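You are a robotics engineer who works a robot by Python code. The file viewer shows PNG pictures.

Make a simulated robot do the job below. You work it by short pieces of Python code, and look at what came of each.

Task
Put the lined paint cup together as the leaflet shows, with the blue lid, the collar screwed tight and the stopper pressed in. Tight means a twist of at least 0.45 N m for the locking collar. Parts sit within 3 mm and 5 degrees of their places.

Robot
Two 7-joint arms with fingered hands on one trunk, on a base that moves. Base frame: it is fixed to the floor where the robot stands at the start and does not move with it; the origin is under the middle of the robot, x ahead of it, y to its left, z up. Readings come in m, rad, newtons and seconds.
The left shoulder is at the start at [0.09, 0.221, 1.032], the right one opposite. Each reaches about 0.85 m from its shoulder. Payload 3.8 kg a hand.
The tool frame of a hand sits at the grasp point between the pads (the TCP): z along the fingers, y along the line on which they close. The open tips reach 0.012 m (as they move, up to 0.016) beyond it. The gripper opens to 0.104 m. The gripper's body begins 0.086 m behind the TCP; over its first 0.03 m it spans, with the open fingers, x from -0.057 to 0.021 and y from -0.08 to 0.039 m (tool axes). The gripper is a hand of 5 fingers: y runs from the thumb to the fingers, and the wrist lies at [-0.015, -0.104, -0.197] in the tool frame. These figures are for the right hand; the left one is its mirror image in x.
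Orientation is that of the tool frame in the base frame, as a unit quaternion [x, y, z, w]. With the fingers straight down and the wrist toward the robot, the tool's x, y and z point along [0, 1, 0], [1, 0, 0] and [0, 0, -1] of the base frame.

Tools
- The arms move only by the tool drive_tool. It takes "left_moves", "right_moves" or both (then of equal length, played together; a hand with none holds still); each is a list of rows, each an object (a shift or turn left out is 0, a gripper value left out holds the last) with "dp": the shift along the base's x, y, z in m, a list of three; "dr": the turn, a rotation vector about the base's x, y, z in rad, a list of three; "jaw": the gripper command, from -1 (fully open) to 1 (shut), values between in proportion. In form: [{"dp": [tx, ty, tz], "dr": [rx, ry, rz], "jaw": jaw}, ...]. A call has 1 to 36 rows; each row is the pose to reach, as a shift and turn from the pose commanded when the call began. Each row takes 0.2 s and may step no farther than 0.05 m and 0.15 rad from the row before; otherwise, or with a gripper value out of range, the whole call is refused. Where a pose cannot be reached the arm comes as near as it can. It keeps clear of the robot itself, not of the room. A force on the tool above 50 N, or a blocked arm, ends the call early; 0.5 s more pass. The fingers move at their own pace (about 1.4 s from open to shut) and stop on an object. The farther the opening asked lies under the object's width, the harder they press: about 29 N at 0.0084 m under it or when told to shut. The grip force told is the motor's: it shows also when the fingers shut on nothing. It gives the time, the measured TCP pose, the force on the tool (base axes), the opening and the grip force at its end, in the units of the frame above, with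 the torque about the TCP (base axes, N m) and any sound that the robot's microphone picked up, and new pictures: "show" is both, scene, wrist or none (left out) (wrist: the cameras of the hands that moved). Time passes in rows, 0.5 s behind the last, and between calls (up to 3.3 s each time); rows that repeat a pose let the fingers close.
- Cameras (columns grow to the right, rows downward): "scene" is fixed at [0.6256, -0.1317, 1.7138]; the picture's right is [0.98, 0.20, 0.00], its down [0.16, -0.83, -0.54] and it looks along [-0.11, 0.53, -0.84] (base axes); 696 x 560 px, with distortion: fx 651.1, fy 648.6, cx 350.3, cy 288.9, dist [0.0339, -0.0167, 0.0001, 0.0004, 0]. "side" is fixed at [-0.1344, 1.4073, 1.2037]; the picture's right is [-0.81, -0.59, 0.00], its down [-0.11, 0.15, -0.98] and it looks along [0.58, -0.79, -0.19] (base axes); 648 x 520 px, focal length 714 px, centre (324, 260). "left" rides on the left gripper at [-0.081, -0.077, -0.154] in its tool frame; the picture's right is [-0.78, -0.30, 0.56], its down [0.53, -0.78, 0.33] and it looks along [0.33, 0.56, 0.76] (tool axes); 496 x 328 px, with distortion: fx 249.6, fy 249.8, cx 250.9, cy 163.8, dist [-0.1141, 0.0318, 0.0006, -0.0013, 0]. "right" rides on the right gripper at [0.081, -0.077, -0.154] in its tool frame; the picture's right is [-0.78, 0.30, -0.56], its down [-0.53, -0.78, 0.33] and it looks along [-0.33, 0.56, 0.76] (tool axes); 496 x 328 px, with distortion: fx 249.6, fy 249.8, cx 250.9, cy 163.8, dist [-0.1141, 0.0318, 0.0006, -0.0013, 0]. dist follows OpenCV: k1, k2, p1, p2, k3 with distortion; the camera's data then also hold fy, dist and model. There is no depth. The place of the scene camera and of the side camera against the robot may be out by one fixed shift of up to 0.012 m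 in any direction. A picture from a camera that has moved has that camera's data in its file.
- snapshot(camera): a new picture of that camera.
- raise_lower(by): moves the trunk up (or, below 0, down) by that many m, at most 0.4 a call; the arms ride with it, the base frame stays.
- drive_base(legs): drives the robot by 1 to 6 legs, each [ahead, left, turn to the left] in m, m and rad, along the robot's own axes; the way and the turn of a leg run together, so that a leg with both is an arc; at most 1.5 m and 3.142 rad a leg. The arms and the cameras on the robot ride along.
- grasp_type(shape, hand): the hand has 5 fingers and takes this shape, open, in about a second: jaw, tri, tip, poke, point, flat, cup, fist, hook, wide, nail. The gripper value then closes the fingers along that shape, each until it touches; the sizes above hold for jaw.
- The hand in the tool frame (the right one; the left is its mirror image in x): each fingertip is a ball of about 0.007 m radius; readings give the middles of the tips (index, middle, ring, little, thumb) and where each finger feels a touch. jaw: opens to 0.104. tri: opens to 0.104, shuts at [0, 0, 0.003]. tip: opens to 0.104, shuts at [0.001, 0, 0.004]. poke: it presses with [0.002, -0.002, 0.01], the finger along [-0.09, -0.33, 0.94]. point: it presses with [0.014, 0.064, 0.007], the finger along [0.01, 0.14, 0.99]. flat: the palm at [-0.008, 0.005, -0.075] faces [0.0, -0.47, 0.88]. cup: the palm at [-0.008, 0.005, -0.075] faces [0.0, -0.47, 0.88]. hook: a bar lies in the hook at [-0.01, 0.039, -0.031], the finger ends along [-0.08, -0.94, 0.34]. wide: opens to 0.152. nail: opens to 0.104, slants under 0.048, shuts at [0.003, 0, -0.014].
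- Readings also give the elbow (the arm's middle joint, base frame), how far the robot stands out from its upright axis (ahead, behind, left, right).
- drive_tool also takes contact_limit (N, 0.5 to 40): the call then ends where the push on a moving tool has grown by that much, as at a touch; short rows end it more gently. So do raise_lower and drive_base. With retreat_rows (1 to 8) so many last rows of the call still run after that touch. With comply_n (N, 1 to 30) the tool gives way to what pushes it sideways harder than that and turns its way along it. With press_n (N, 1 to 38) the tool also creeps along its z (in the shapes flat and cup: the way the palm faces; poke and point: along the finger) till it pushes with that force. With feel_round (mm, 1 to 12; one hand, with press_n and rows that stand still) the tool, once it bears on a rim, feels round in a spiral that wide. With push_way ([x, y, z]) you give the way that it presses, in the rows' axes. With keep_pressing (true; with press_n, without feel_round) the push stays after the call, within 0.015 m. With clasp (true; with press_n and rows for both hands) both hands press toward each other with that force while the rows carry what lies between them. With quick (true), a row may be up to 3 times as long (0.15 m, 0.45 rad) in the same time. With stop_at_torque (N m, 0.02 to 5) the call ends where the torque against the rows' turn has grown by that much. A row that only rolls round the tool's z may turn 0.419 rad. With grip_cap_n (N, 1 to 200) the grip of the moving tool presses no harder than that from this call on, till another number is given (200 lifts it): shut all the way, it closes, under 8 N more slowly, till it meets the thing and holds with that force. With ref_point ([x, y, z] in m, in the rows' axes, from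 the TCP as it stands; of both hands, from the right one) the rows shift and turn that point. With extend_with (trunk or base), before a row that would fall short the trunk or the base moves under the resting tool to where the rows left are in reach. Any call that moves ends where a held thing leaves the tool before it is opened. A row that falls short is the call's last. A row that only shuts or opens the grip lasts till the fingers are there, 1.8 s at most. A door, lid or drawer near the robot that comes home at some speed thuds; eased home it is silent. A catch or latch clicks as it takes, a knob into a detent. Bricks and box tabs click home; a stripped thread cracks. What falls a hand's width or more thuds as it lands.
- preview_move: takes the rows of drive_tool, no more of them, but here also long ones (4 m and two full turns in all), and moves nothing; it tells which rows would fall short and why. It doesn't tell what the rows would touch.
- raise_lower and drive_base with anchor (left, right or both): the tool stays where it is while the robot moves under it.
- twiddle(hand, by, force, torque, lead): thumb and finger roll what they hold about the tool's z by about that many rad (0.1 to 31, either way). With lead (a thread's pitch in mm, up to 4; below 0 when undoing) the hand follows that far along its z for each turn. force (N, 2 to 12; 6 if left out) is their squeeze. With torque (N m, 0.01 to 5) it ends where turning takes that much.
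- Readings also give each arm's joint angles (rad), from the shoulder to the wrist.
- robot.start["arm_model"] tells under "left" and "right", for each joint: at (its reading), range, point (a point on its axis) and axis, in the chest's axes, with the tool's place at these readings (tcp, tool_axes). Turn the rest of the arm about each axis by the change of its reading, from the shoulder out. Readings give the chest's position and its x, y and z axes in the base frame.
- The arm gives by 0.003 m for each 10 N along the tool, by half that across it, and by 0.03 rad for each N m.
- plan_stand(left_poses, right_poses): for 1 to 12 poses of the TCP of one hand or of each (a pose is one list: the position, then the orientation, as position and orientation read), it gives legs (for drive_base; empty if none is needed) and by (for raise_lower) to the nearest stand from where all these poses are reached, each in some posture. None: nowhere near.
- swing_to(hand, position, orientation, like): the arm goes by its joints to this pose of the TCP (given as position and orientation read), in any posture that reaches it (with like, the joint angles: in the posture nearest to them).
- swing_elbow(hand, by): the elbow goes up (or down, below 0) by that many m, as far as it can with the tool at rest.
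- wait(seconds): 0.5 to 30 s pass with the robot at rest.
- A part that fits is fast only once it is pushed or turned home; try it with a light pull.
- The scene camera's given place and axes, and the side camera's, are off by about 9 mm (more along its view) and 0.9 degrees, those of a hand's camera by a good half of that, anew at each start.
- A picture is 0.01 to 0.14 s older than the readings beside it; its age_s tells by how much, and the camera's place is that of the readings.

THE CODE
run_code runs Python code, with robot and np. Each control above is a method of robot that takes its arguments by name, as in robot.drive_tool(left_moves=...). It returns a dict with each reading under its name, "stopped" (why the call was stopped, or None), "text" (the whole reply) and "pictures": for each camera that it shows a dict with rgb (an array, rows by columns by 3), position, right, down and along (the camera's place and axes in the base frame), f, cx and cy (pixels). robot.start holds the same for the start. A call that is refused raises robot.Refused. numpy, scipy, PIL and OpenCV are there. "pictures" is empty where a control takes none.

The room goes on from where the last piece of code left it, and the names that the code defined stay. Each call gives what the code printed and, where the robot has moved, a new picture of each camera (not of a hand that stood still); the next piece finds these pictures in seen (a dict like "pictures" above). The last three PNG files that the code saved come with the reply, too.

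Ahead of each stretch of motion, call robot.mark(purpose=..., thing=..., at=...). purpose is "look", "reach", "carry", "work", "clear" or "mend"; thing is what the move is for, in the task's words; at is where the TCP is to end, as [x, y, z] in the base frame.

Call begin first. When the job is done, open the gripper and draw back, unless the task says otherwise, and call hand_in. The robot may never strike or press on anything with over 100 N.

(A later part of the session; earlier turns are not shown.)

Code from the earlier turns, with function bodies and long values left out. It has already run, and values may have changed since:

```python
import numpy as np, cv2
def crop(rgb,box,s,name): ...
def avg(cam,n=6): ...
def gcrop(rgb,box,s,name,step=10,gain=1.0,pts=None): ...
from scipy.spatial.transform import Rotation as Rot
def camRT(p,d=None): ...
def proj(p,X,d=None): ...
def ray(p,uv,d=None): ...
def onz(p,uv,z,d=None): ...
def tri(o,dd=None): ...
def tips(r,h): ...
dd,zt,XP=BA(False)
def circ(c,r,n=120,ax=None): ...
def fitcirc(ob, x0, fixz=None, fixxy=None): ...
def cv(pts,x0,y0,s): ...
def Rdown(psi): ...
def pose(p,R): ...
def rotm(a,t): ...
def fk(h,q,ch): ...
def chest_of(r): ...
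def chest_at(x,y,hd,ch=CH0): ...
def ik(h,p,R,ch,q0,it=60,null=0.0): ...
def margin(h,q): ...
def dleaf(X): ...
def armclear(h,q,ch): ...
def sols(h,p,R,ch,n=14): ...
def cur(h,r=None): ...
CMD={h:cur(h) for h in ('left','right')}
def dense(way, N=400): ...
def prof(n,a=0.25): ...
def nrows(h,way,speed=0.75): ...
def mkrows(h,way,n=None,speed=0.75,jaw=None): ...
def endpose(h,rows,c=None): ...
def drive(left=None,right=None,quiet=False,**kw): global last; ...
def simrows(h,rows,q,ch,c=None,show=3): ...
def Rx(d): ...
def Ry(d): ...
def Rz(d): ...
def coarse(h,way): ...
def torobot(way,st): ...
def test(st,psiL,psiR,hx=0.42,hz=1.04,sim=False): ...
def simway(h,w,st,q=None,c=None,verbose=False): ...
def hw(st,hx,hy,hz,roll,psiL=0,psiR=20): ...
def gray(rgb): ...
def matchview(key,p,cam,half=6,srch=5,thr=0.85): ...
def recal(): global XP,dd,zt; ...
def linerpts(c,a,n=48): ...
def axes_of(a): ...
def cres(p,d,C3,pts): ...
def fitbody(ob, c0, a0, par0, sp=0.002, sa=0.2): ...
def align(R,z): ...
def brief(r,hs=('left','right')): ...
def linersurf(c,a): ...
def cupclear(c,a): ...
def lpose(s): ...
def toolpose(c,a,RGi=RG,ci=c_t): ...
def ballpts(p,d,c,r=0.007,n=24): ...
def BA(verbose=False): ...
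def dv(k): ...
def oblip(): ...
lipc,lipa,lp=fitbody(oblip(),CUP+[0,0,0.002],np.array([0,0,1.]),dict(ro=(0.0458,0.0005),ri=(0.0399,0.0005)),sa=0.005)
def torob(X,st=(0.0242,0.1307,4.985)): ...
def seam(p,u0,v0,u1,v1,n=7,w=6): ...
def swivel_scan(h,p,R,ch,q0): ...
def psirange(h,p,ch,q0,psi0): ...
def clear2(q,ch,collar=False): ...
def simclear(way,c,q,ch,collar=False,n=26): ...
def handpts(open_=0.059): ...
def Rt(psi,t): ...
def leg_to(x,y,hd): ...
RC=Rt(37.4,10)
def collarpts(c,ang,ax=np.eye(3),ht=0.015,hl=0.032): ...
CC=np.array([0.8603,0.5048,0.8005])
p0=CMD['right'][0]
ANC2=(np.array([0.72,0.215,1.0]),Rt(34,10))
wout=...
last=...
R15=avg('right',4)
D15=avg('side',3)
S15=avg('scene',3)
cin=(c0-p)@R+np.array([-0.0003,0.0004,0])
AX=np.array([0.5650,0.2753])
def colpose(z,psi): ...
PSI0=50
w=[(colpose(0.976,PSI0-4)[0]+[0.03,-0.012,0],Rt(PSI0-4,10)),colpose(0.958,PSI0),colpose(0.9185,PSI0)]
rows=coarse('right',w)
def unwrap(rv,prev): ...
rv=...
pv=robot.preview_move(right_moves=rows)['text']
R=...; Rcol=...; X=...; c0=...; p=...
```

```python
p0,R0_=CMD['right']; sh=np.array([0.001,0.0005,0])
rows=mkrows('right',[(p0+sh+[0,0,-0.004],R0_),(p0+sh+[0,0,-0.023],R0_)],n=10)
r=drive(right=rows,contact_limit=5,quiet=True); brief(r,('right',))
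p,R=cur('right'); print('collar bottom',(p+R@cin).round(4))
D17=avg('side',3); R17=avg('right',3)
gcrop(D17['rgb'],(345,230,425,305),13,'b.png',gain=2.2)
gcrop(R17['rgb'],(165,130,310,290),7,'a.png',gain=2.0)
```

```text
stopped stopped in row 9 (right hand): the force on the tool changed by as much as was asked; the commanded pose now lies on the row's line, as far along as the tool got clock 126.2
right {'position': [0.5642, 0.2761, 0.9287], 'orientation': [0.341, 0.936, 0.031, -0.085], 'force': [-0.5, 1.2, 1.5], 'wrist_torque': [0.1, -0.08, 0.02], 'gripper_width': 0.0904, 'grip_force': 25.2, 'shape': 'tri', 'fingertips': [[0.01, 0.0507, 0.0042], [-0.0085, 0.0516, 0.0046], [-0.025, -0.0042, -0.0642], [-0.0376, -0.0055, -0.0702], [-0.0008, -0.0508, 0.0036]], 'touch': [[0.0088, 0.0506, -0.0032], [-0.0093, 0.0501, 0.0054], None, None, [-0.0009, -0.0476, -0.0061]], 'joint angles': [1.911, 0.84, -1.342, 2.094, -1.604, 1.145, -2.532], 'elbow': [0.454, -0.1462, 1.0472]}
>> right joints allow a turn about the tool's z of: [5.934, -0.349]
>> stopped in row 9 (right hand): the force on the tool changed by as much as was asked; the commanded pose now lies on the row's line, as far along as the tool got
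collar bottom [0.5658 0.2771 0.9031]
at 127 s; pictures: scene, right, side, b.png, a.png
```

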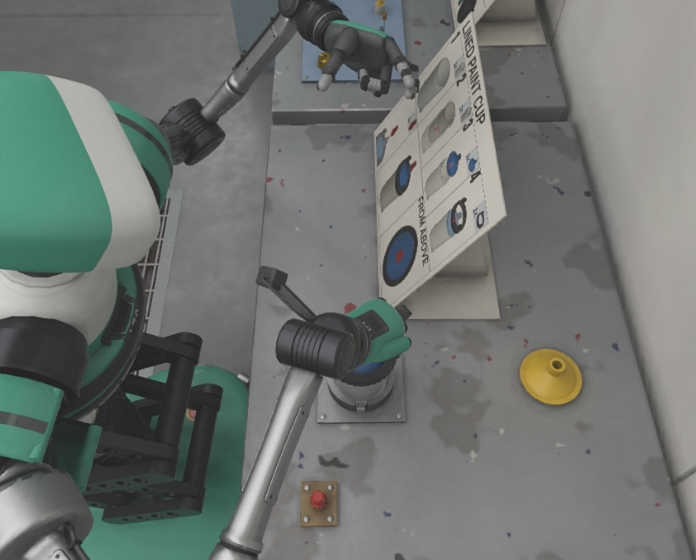

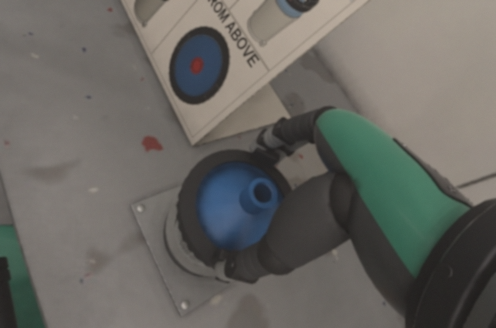

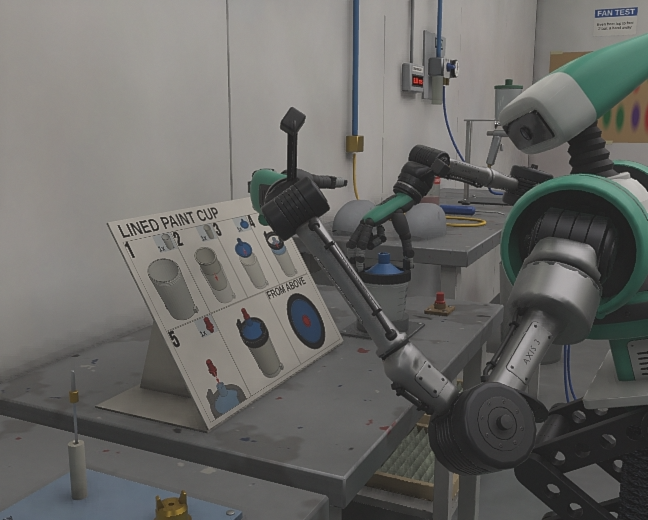

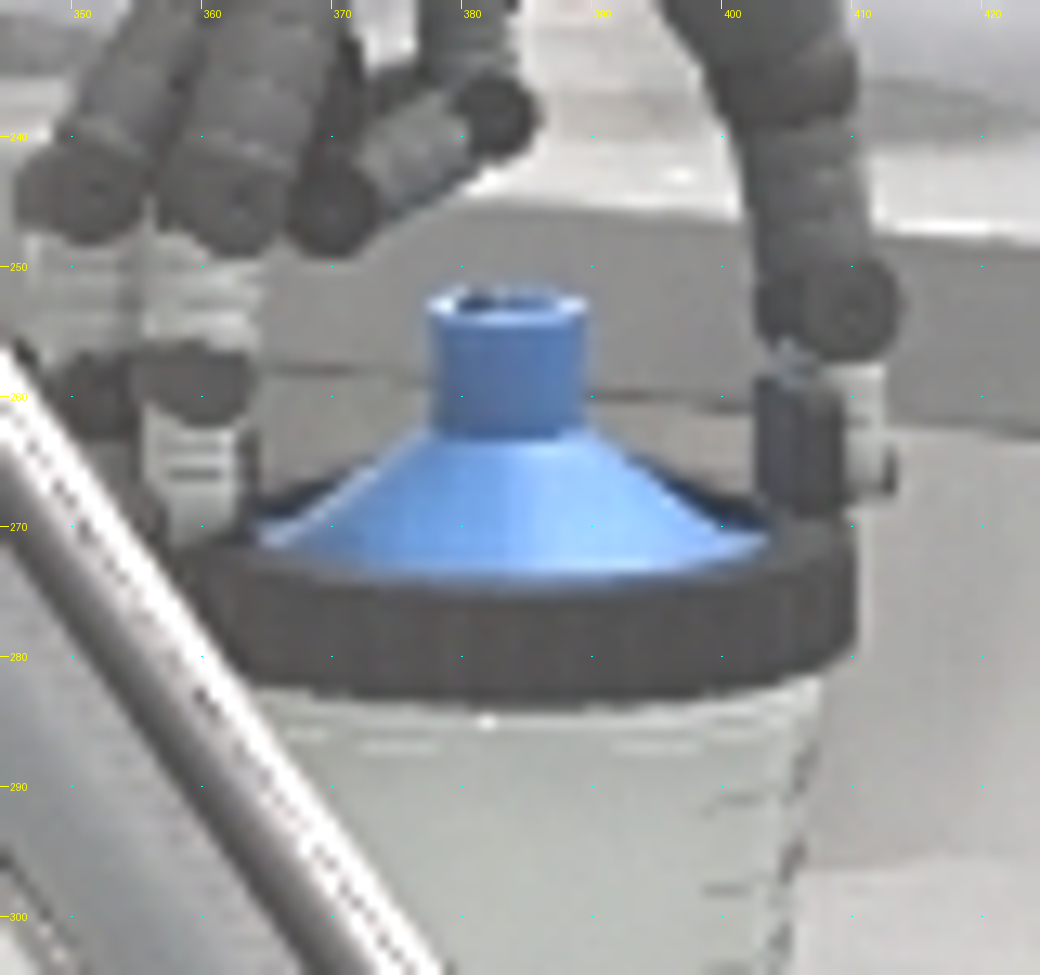

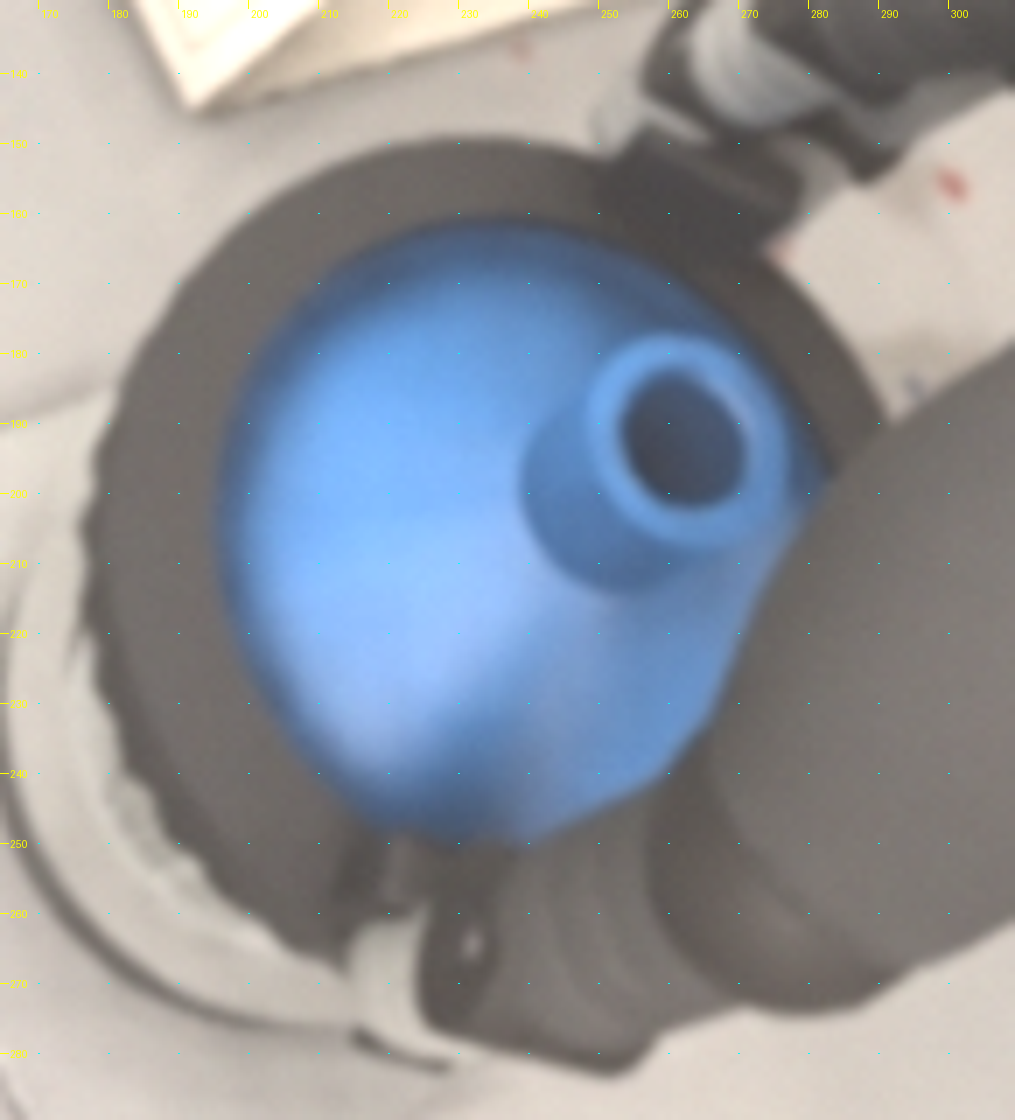

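```python
cin2=cin+np.array([0,-0.001,0])
def turnrows(angs,pitch=0.0035):
    p,R=cur('right'); o=R@cin2; o[2]=0
    return [{'dp':(o-rotm([0,0,1],-a)@o+[0,0,-pitch*a/(2*np.pi)]).tolist(),'dr':[0,0,-float(a)]} for a in angs]
CMD['right']=cur('right'); q=np.array(last['right_joint angles']); ch=chest_of(last); mn=1
for row in turnrows(np.radians(np.arange(10,301,10))):
    p_,R_=endpose('right',[row]); q,e,pts=ik('right',p_,R_,ch,q,null=0.05); c=clear2(q,ch)['leaf']
    if c[0]<0.07: print(round(np.degrees(row['dr'][2])),c,end='; ')
    mn=min(mn,c[0])
print('min',mn)
def ramp(total,step):
    n=int(np.ceil(total/step))+2; v=np.ones(n); v[0]=0.35; v[1]=0.75; v[-1]=0.3; v[-2]=0.7
    return np.cumsum(v)/v.sum()*total
def psi_now(): 
    R=cur('right')[1]; return np.degrees(np.arctan2(R[1,1],R[0,1]))
if mn>0.025:
    robot.mark(purpose='work',thing='locking collar',at=[0.565,0.275,0.926])
    r=drive(right=turnrows(ramp(np.radians(200),0.13)),press_n=3,push_way=[0,0,-1],stop_at_torque=0.3,quiet=True); brief(r,('right',)); print('psi',psi_now())
    D18=avg('side',3); gcrop(D18['rgb'],(345,230,425,305),13,'b.png',gain=2.2)
```

```text
min 0.07
stopped None clock 132.9
right {'position': [0.5661, 0.2752, 0.9276], 'orientation': [0.863, -0.497, 0.077, 0.045], 'force': [-1.8, 0.7, 2.5], 'wrist_torque': [-0.06, 0.18, 0.1], 'gripper_width': 0.0895, 'grip_force': 25.4, 'shape': 'tri', 'fingertips': [[0.01, 0.0507, 0.0042], [-0.0085, 0.0516, 0.0046], [-0.025, -0.0042, -0.0642], [-0.0376, -0.0055, -0.0702], [-0.0006, -0.0516, 0.0027]], 'touch': [[0.0092, 0.0493, -0.003], [-0.0081, 0.0494, 0.0044], None, None, [0.0, -0.049, -0.0051]], 'joint angles': [2.361, -0.016, -2.028, 1.162, -0.668, 2.021, 0.693], 'elbow': [0.4693, 0.0845, 1.1546]}
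>> right joints allow a turn about the tool's z of: [2.269, -3.84]
psi -149.88092057808515
at 133 s; pictures: scene, right, side, b.png
```

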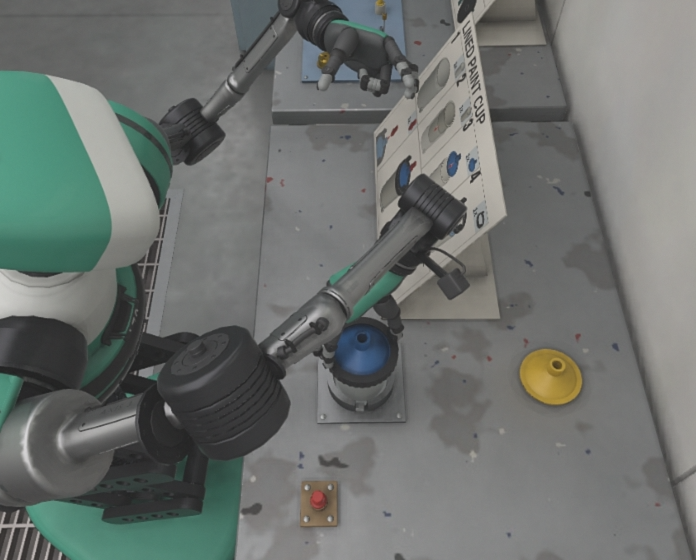

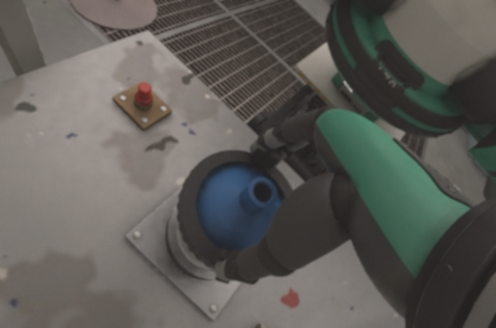

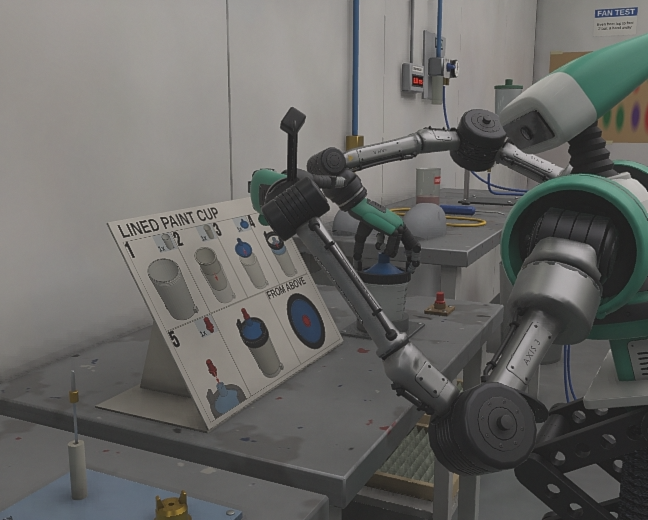

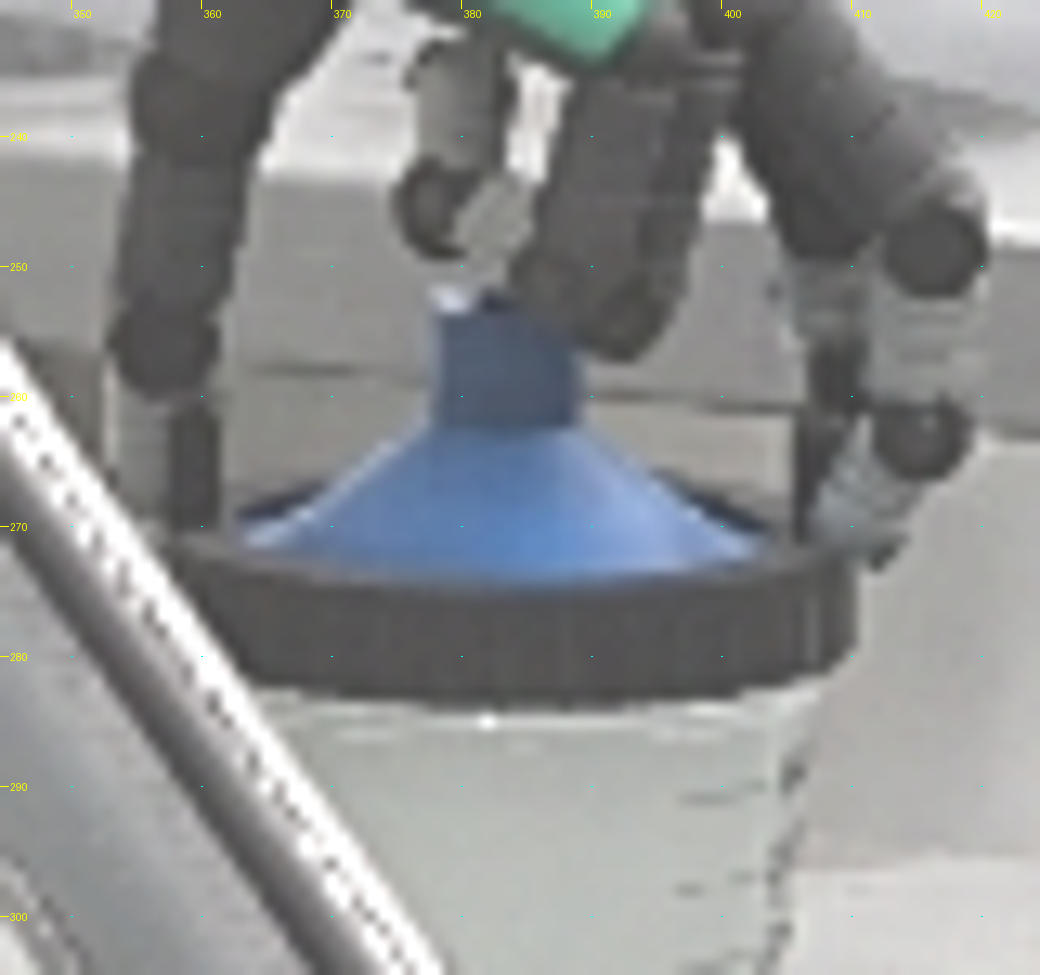

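```python
def collar_height(D):
    G=gray(D['rgb']); out=[]
    for u0,u1 in ((368,374),(380,388),(396,402)):
        col=G[276:294,u0:u1].mean(1); dark=col[2:5].mean(); i=np.argmax(col[3:]>dark+25)+3
        lo=col[i-1]; hi=col[i]; out.append(round(276+i-1+(dark+25-lo)/(hi-lo),2))
    return out
print(collar_height(D17),collar_height(D18))
rows=turnrows(ramp(np.radians(100),0.09))
print(robot.preview_move(right_moves=rows)['text'].split('\n')[0])
r=drive(right=rows,press_n=3,push_way=[0,0,-1],stop_at_torque=0.3,quiet=True); brief(r,('right',)); print('psi',psi_now())
D19=avg('side',3); print(collar_height(D19)); gcrop(D19['rgb'],(345,230,425,305),13,'b.png',gain=2.2)
```

```text
[np.float64(283.5), np.float64(284.3), np.float64(283.42)] [np.float64(283.49), np.float64(284.26), np.float64(283.46)]
every row is in reach
stopped None clock 139.9
right {'position': [0.5654, 0.275, 0.9265], 'orientation': [-0.173, 0.981, -0.014, -0.089], 'force': [-1.6, 2.2, 3.3], 'wrist_torque': [0.13, 0.04, 0.06], 'gripper_width': 0.09, 'grip_force': 24.3, 'shape': 'tri', 'fingertips': [[0.01, 0.0507, 0.0042], [-0.0093, 0.0511, 0.0049], [-0.025, -0.0042, -0.0642], [-0.0376, -0.0055, -0.0702], [-0.0009, -0.0507, 0.0033]], 'touch': [[0.0093, 0.0495, -0.0023], [-0.0084, 0.0505, 0.0051], None, None, [-0.0003, -0.0473, -0.005]], 'joint angles': [2.531, 0.473, -2.204, 1.6, -0.283, 1.126, 2.016], 'elbow': [0.4496, -0.0618, 1.182]}
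>> right joints allow a turn about the tool's z of: [0.873, -1.396]
psi 109.98540629974141
[np.float64(284.61), np.float64(285.47), np.float64(284.6)]
at 140 s; pictures: scene, right, side, b.png
```

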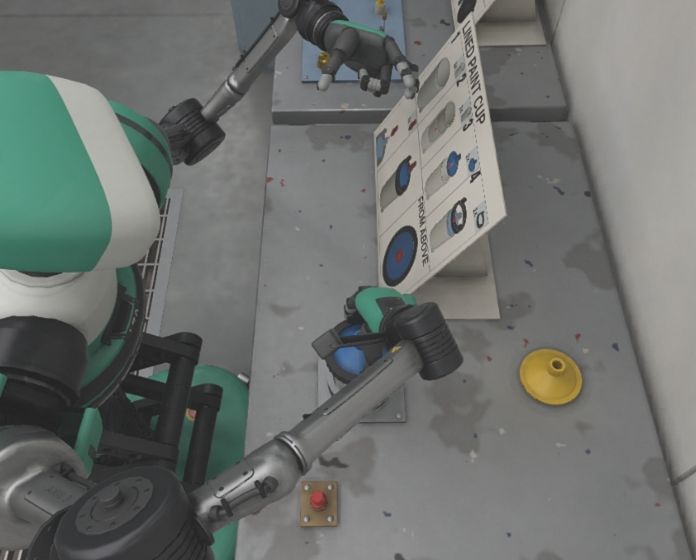

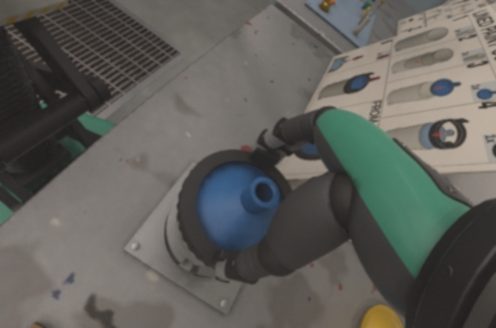

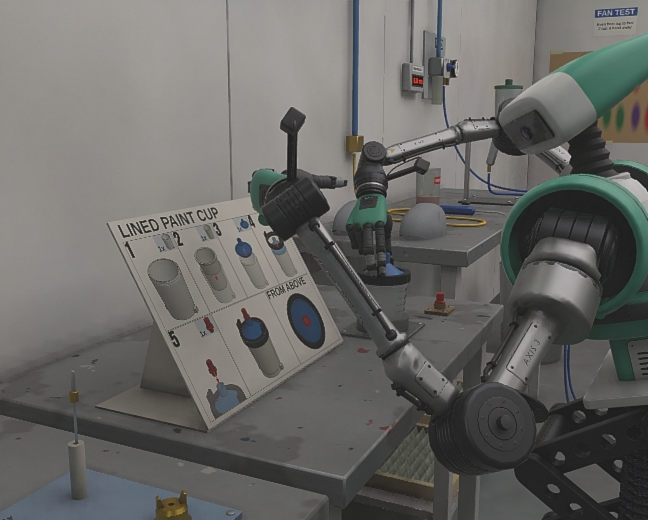

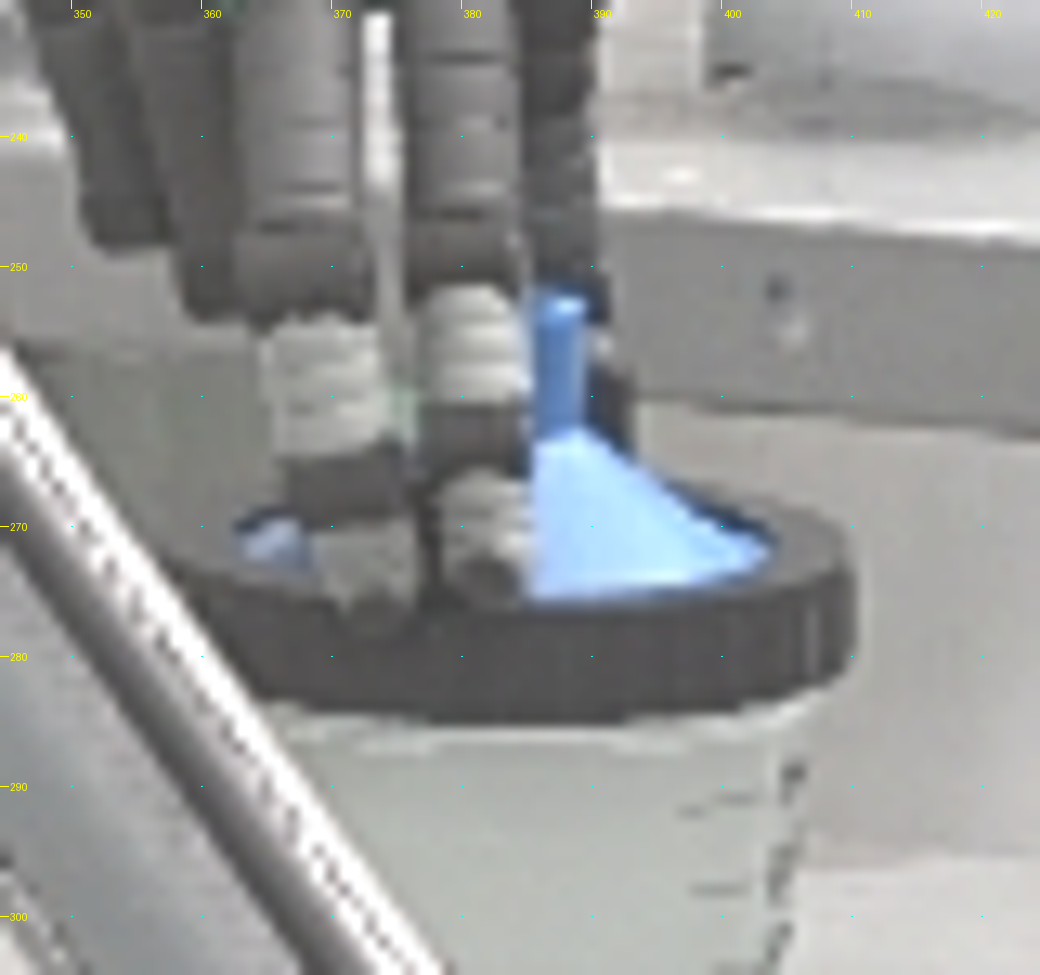

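```python
rows=turnrows(ramp(np.radians(44),0.07),pitch=0.008)
pv=robot.preview_move(right_moves=rows)['text'].split('\n')[0]; print(pv)
if pv.startswith('every row'):
    r=drive(right=rows,press_n=3,push_way=[0,0,-1],stop_at_torque=0.3,quiet=True); brief(r,('right',)); print('psi',psi_now())
    D20=avg('side',3); print(collar_height(D20)); gcrop(D20['rgb'],(345,230,425,305),13,'b.png',gain=2.2)
```

```text
every row is in reach
stopped None clock 145.2
right {'position': [0.5652, 0.2747, 0.9261], 'orientation': [0.204, 0.975, 0.02, -0.085], 'force': [0.9, 0.7, 1.1], 'wrist_torque': [0.12, -0.08, 0.07], 'gripper_width': 0.0898, 'grip_force': 25.4, 'shape': 'tri', 'fingertips': [[0.01, 0.0507, 0.0042], [-0.0092, 0.0506, 0.0047], [-0.025, -0.0042, -0.0642], [-0.0376, -0.0055, -0.0702], [0.0, -0.0506, 0.0024]], 'touch': [[0.0093, 0.0482, -0.003], [-0.0097, 0.0495, 0.0052], None, None, [0.0002, -0.0483, -0.0046]], 'joint angles': [2.902, 0.503, -2.496, 1.988, -0.291, 0.529, 2.667], 'elbow': [0.382, -0.0839, 1.2492]}
>> right joints allow a turn about the tool's z of: [0.0, -6.283]
psi 66.3431847309355
[np.float64(284.84), np.float64(285.63), np.float64(284.84)]
at 145 s; pictures: scene, right, side, b.png
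```

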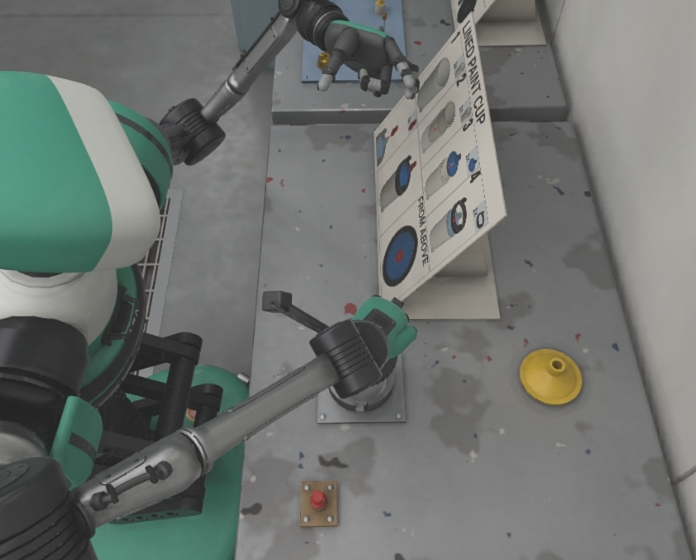

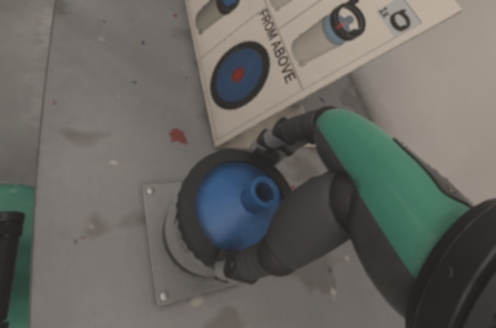

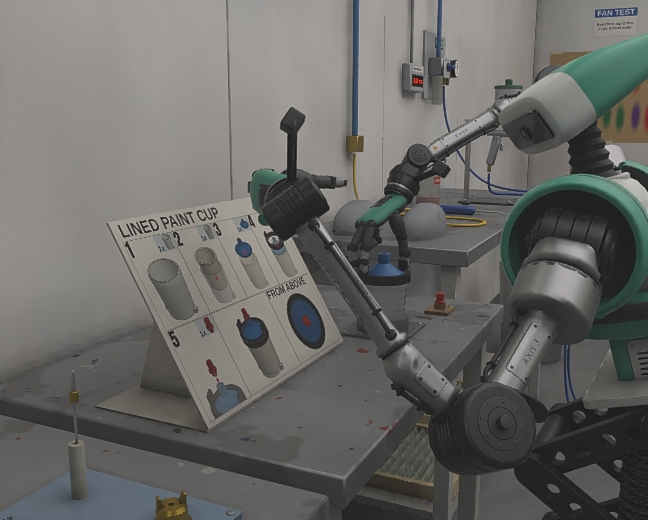

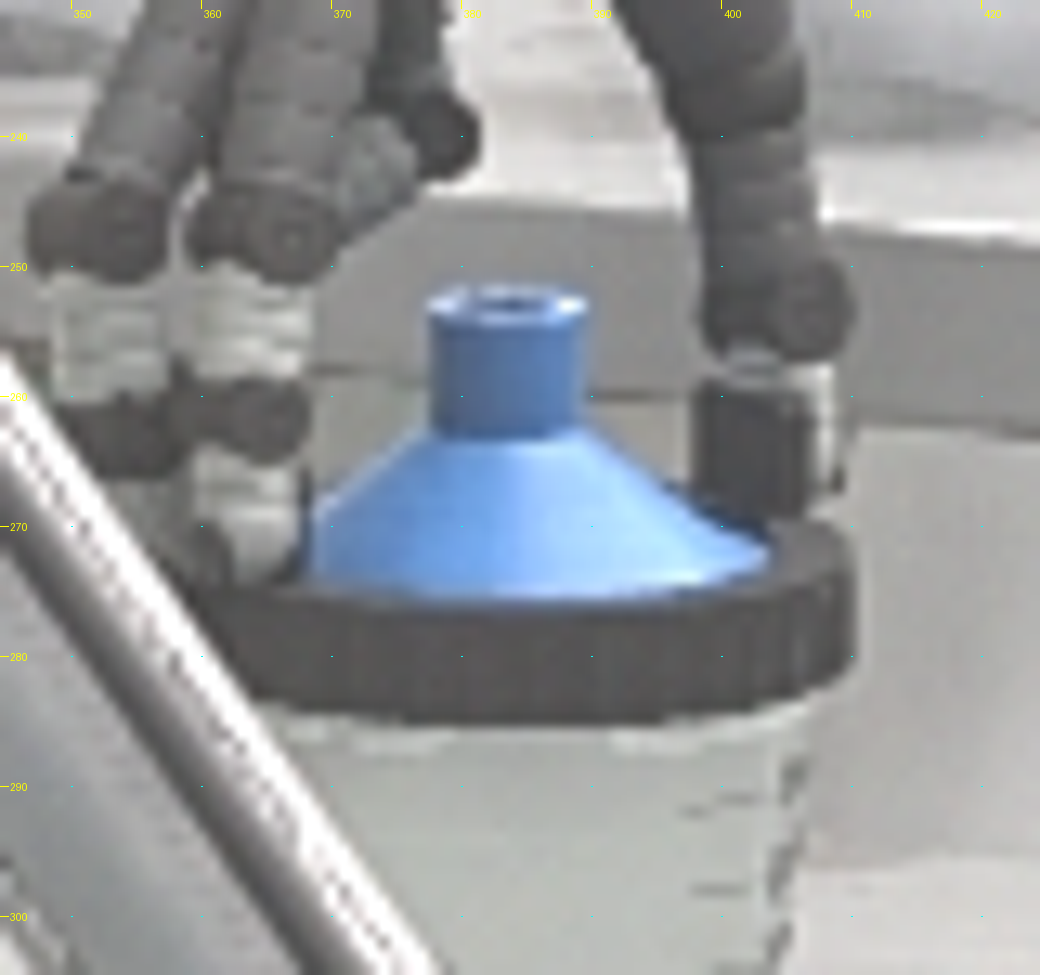

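```python
p,R=cur('right'); CMD['right']=(p,R); psiL=psi_now(); cc=p+R@cin2; print('collar',cc.round(4),psiL)
RU=Rdown(np.radians(psiL)); UP=np.array([cc[0],cc[1],0.945])-RU@np.array([0,0.0005,0])
robot.mark(purpose='work',thing='locking collar',at=[float(UP[0]),float(UP[1]),0.9265])
mv=mkrows('right',[(p+[0,0,0.012],R),(UP,RU)],n=5,jaw=-1)
r=drive(right=[{'jaw':-1.0},{'dp':[0,0,0.001],'jaw':-1.0}]+mv,quiet=True); brief(r,('right',)); print(UP)
rows=[{'dr':[0,0,float(a)]} for a in ramp(2*np.pi,0.3)]
print(len(rows),robot.preview_move(right_moves=rows)['text'])
```

```text
collar [0.5662 0.2753 0.9006] 66.3431847309355
stopped None clock 148.1
right {'position': [0.565, 0.2742, 0.9451], 'orientation': [0.208, 0.978, -0.003, 0.0], 'force': [0.1, -0.4, 0.3], 'wrist_torque': [0.0, 0.01, 0.01], 'gripper_width': 0.1022, 'grip_force': 0.0, 'shape': 'tri', 'fingertips': [[0.009, 0.0597, 0.0029], [-0.0076, 0.0594, 0.0043], [-0.0246, -0.0062, -0.0564], [-0.036, -0.0082, -0.0623], [0.0005, -0.0599, 0.0023]], 'joint angles': [2.967, 0.506, -2.426, 2.047, -0.627, 0.518, 2.957], 'elbow': [0.3684, -0.0847, 1.2556]}
>> right joints allow a turn about the tool's z of: [0.0, -6.283]
[0.56604142 0.27479681 0.945     ]
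23 every row is in reach
right fingertips at the last pose, as now bent (base frame): [[0.581, 0.332, 0.941], [0.596, 0.325, 0.94], [0.585, 0.258, 1.001], [0.595, 0.253, 1.007], [0.541, 0.219, 0.943]]
at 148 s; pictures: scene, right, side
```

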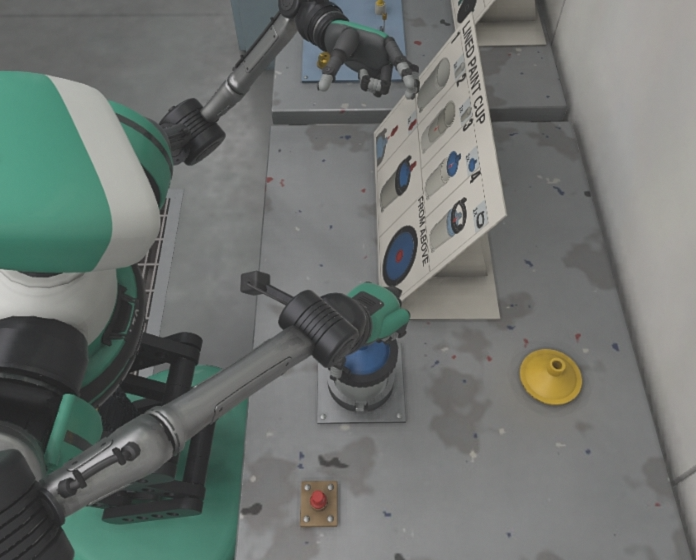

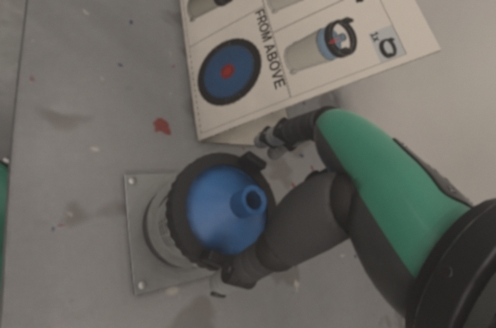

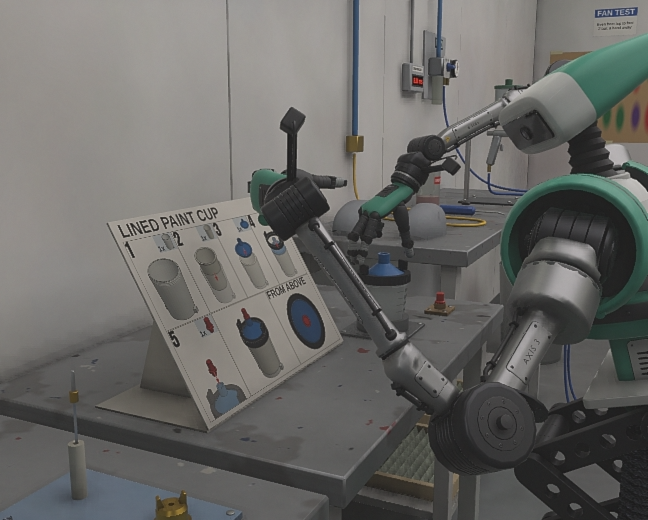

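```python
rows=[{'dr':[0,0,float(a)]} for a in ramp(2*np.pi,0.28)]
r=drive(right=rows,quiet=True); brief(r,('right',)); print(psi_now())
R21=avg('right',4); matchview('R21',R21,'right')
X=np.r_[collarpts(np.array([0.5655,0.2753,0.9005]),np.radians(psiL),hl=0.031),circ([0.5655,0.2753,0.9503],0.0072,12)]
gcrop(R21['rgb'],(155,135,300,295),7,'a.png',gain=2.2,pts=proj(R21,X,dd['right']))
```

```text
stopped None clock 155.6
right {'position': [0.5657, 0.2746, 0.9441], 'orientation': [0.206, 0.979, -0.004, 0.001], 'force': [-0.3, 0.6, 0.4], 'wrist_torque': [0.01, 0.01, 0.02], 'gripper_width': 0.1022, 'grip_force': 0.0, 'shape': 'tri', 'fingertips': [[0.009, 0.0597, 0.0029], [-0.0076, 0.0594, 0.0043], [-0.0246, -0.0062, -0.0564], [-0.036, -0.0082, -0.0623], [0.0005, -0.0599, 0.0023]], 'joint angles': [2.285, 0.803, -1.688, 2.044, -1.367, 0.984, -2.904], 'elbow': [0.4395, -0.137, 1.1201]}
>> right joints allow a turn about the tool's z of: [5.76, 0.0]
66.23371709625806
R21 5 matches; mean off [ 0.22 -0.42] sd [0.57 0.17]
at 156 s; pictures: scene, side, a.png
```

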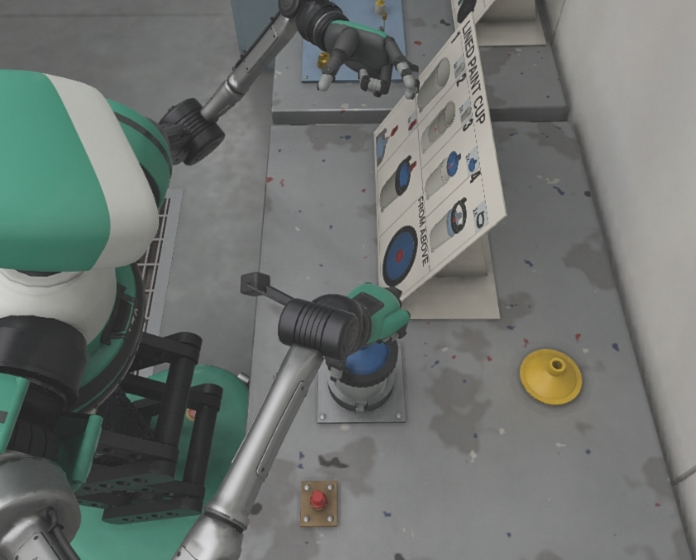

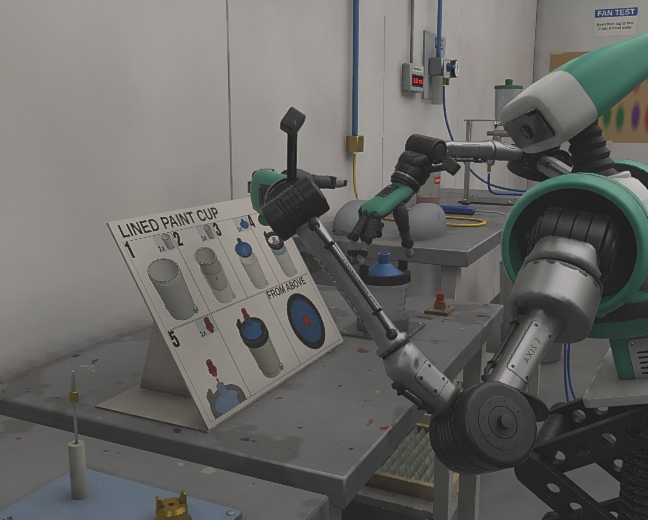

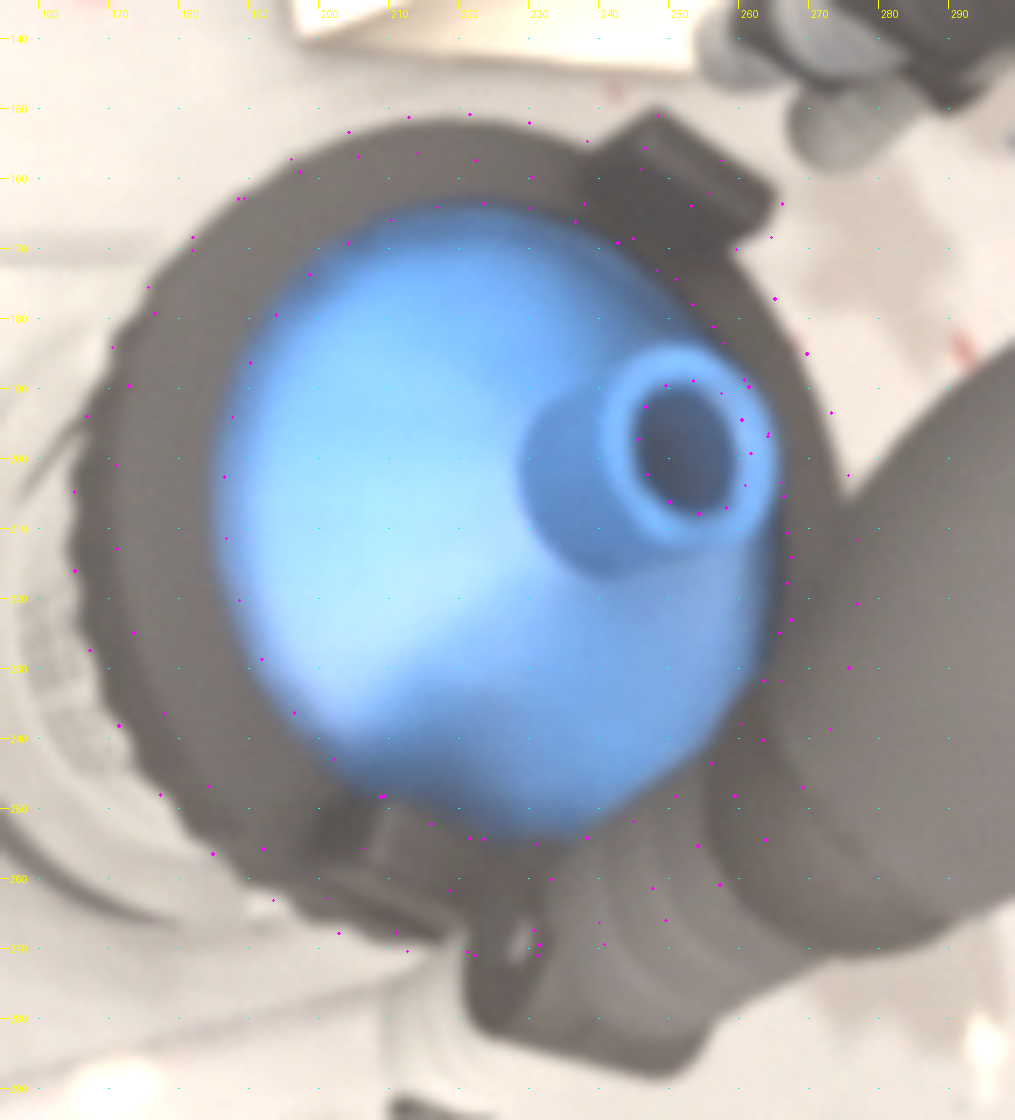

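```python
p,R=cur('right'); CMD['right']=(p,R)
tgt=p+np.array([-0.001,0.0007,-0.0178])
robot.mark(purpose='reach',thing='locking collar',at=tgt.tolist())
r=drive(right=mkrows('right',[(tgt+[0,0,0.010],R),(tgt,R)],n=5,jaw=-1),contact_limit=5,quiet=True); print(r['stopped'],r['right_position'],r['right_force'],r.get('right_touch'))
if not r['stopped']:
    r=drive(right=[{'jaw':1.0}]*3,grip_cap_n=25,quiet=True); brief(r,('right',))
    tc=r.get('right_touch')
    if tc and tc[4] is not None and (tc[0] is not None or tc[1] is not None):
        fy=np.mean([t[1] for t in tc[:2] if t is not None]); cin2=np.array([0.0,(fy+tc[4][1])/2,0.026]); print(cin2)
        robot.mark(purpose='work',thing='locking collar',at=tgt.tolist())
        r=drive(right=turnrows(ramp(np.radians(130),0.07)),press_n=3,push_way=[0,0,-1],stop_at_torque=0.25,quiet=True); brief(r,('right',)); print('psi',psi_now())
        D22=avg('side',3); print(collar_height(D22)); gcrop(D22['rgb'],(345,230,425,305),13,'b.png',gain=2.2)
```

```text
None [0.5654, 0.2761, 0.9256] [-0.4, 0.3, 0.7] None
stopped None clock 158.3
right {'position': [0.5642, 0.2755, 0.9266], 'orientation': [0.207, 0.978, -0.003, 0.0], 'force': [0.3, 0.1, 1.3], 'mean force': [0.1, 0.42, 0.94], 'wrist_torque': [-0.03, 0.08, -0.02], 'gripper_width': 0.0948, 'grip_force': 24.8, 'shape': 'tri', 'fingertips': [[0.009, 0.0561, 0.0034], [-0.0094, 0.0551, 0.004], [-0.025, -0.0072, -0.0586], [-0.0359, -0.0078, -0.0645], [0.0001, -0.0541, 0.0031]], 'touch': [[0.0091, 0.0498, -0.007], [-0.0087, 0.0506, 0.0038], None, None, [0.0015, -0.0479, -0.0053]], 'joint angles': [2.278, 0.805, -1.73, 2.068, -1.403, 0.939, -2.882], 'elbow': [0.4419, -0.1431, 1.1171]}
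>> right joints allow a turn about the tool's z of: [5.934, 0.0]
[0.      0.00115 0.026  ]
stopped None clock 165.7
right {'position': [0.5641, 0.2764, 0.9262], 'orientation': [0.974, 0.225, 0.002, 0.0], 'force': [-1.0, -0.7, 3.7], 'wrist_torque': [0.12, -0.03, 0.04], 'gripper_width': 0.0952, 'grip_force': 25.4, 'shape': 'tri', 'fingertips': [[0.009, 0.0561, 0.0034], [-0.0089, 0.0538, 0.0036], [-0.0254, -0.0029, -0.0651], [-0.0368, -0.0052, -0.0696], [0.0001, -0.0541, 0.0031]], 'touch': [[0.0088, 0.0505, -0.0076], [-0.0092, 0.05, 0.0039], None, None, [0.0006, -0.048, -0.0066]], 'joint angles': [2.409, 0.141, -1.84, 1.682, -1.347, 1.925, -0.515], 'elbow': [0.4678, 0.0413, 1.1803]}
>> right joints allow a turn about the tool's z of: [3.84, -2.269]
psi -63.985090995400846
[np.float64(285.58), np.float64(286.39), np.float64(285.46)]
at 166 s; pictures: scene, right, side, b.png
```

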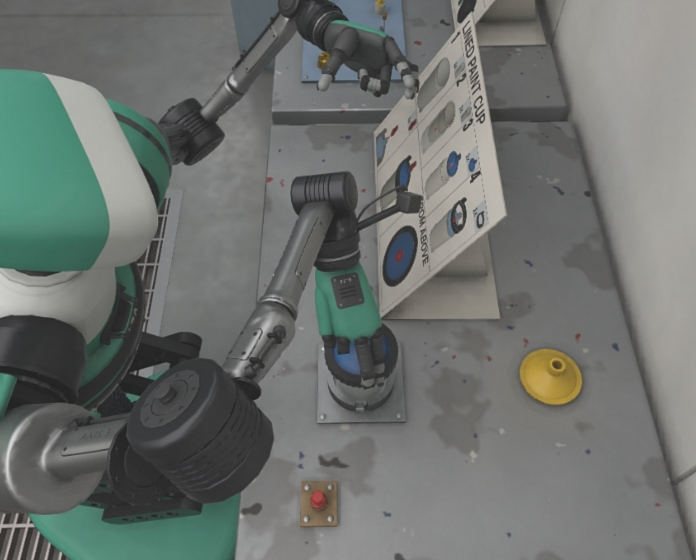

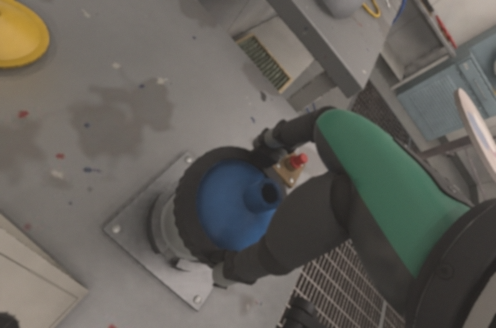

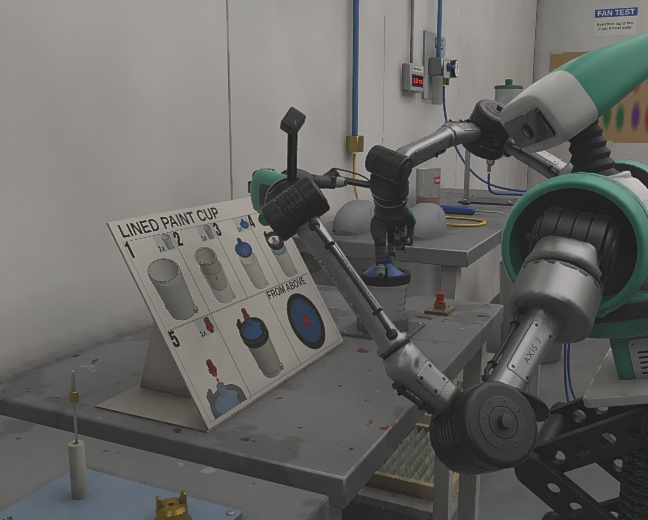

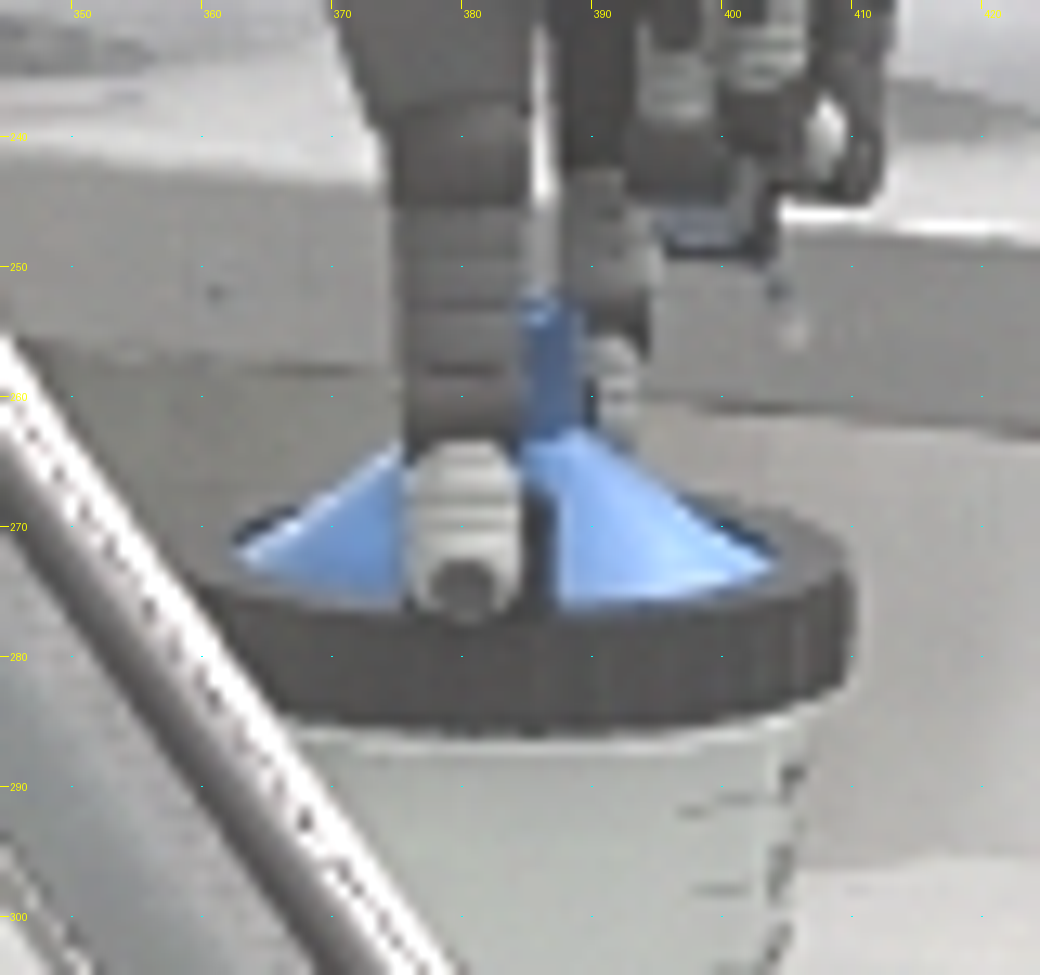

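```python
r=drive(right=turnrows(ramp(np.radians(115),0.06),pitch=0.004),press_n=3,push_way=[0,0,-1],stop_at_torque=0.25,quiet=True); brief(r,('right',)); print('psi',psi_now())
D23=avg('side',3); print(collar_height(D23)); gcrop(D23['rgb'],(345,230,425,345),10,'b.png',gain=2.2)
```

```text
stopped stopped in row 27 (right hand): the torque grew by the amount asked; the commanded pose is now the measured one clock 174.1
right {'position': [0.5652, 0.276, 0.9258], 'orientation': [0.869, -0.494, 0.002, 0.0], 'force': [-0.3, -0.1, 0.6], 'wrist_torque': [0.02, -0.01, 0.17], 'gripper_width': 0.0936, 'grip_force': 25.0, 'shape': 'tri', 'fingertips': [[0.0078, 0.0555, 0.0039], [-0.009, 0.0538, 0.0051], [-0.0254, -0.0029, -0.0651], [-0.0368, -0.0052, -0.0696], [0.0, -0.0554, 0.0029]], 'touch': [[0.0097, 0.0493, -0.0068], [-0.0092, 0.0505, 0.0053], None, None, [0.0006, -0.0481, -0.0061]], 'joint angles': [2.325, 0.068, -1.984, 1.187, -0.641, 1.974, 0.614], 'elbow': [0.4764, 0.0641, 1.1542]}
>> right joints allow a turn about the tool's z of: [2.443, -3.84]
>> stopped in row 27 (right hand): the torque grew by the amount asked; the commanded pose is now the measured one
psi -149.23362250823934
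[np.float64(285.77), np.float64(286.58), np.float64(285.58)]
at 174 s; pictures: scene, right, side, b.png
```

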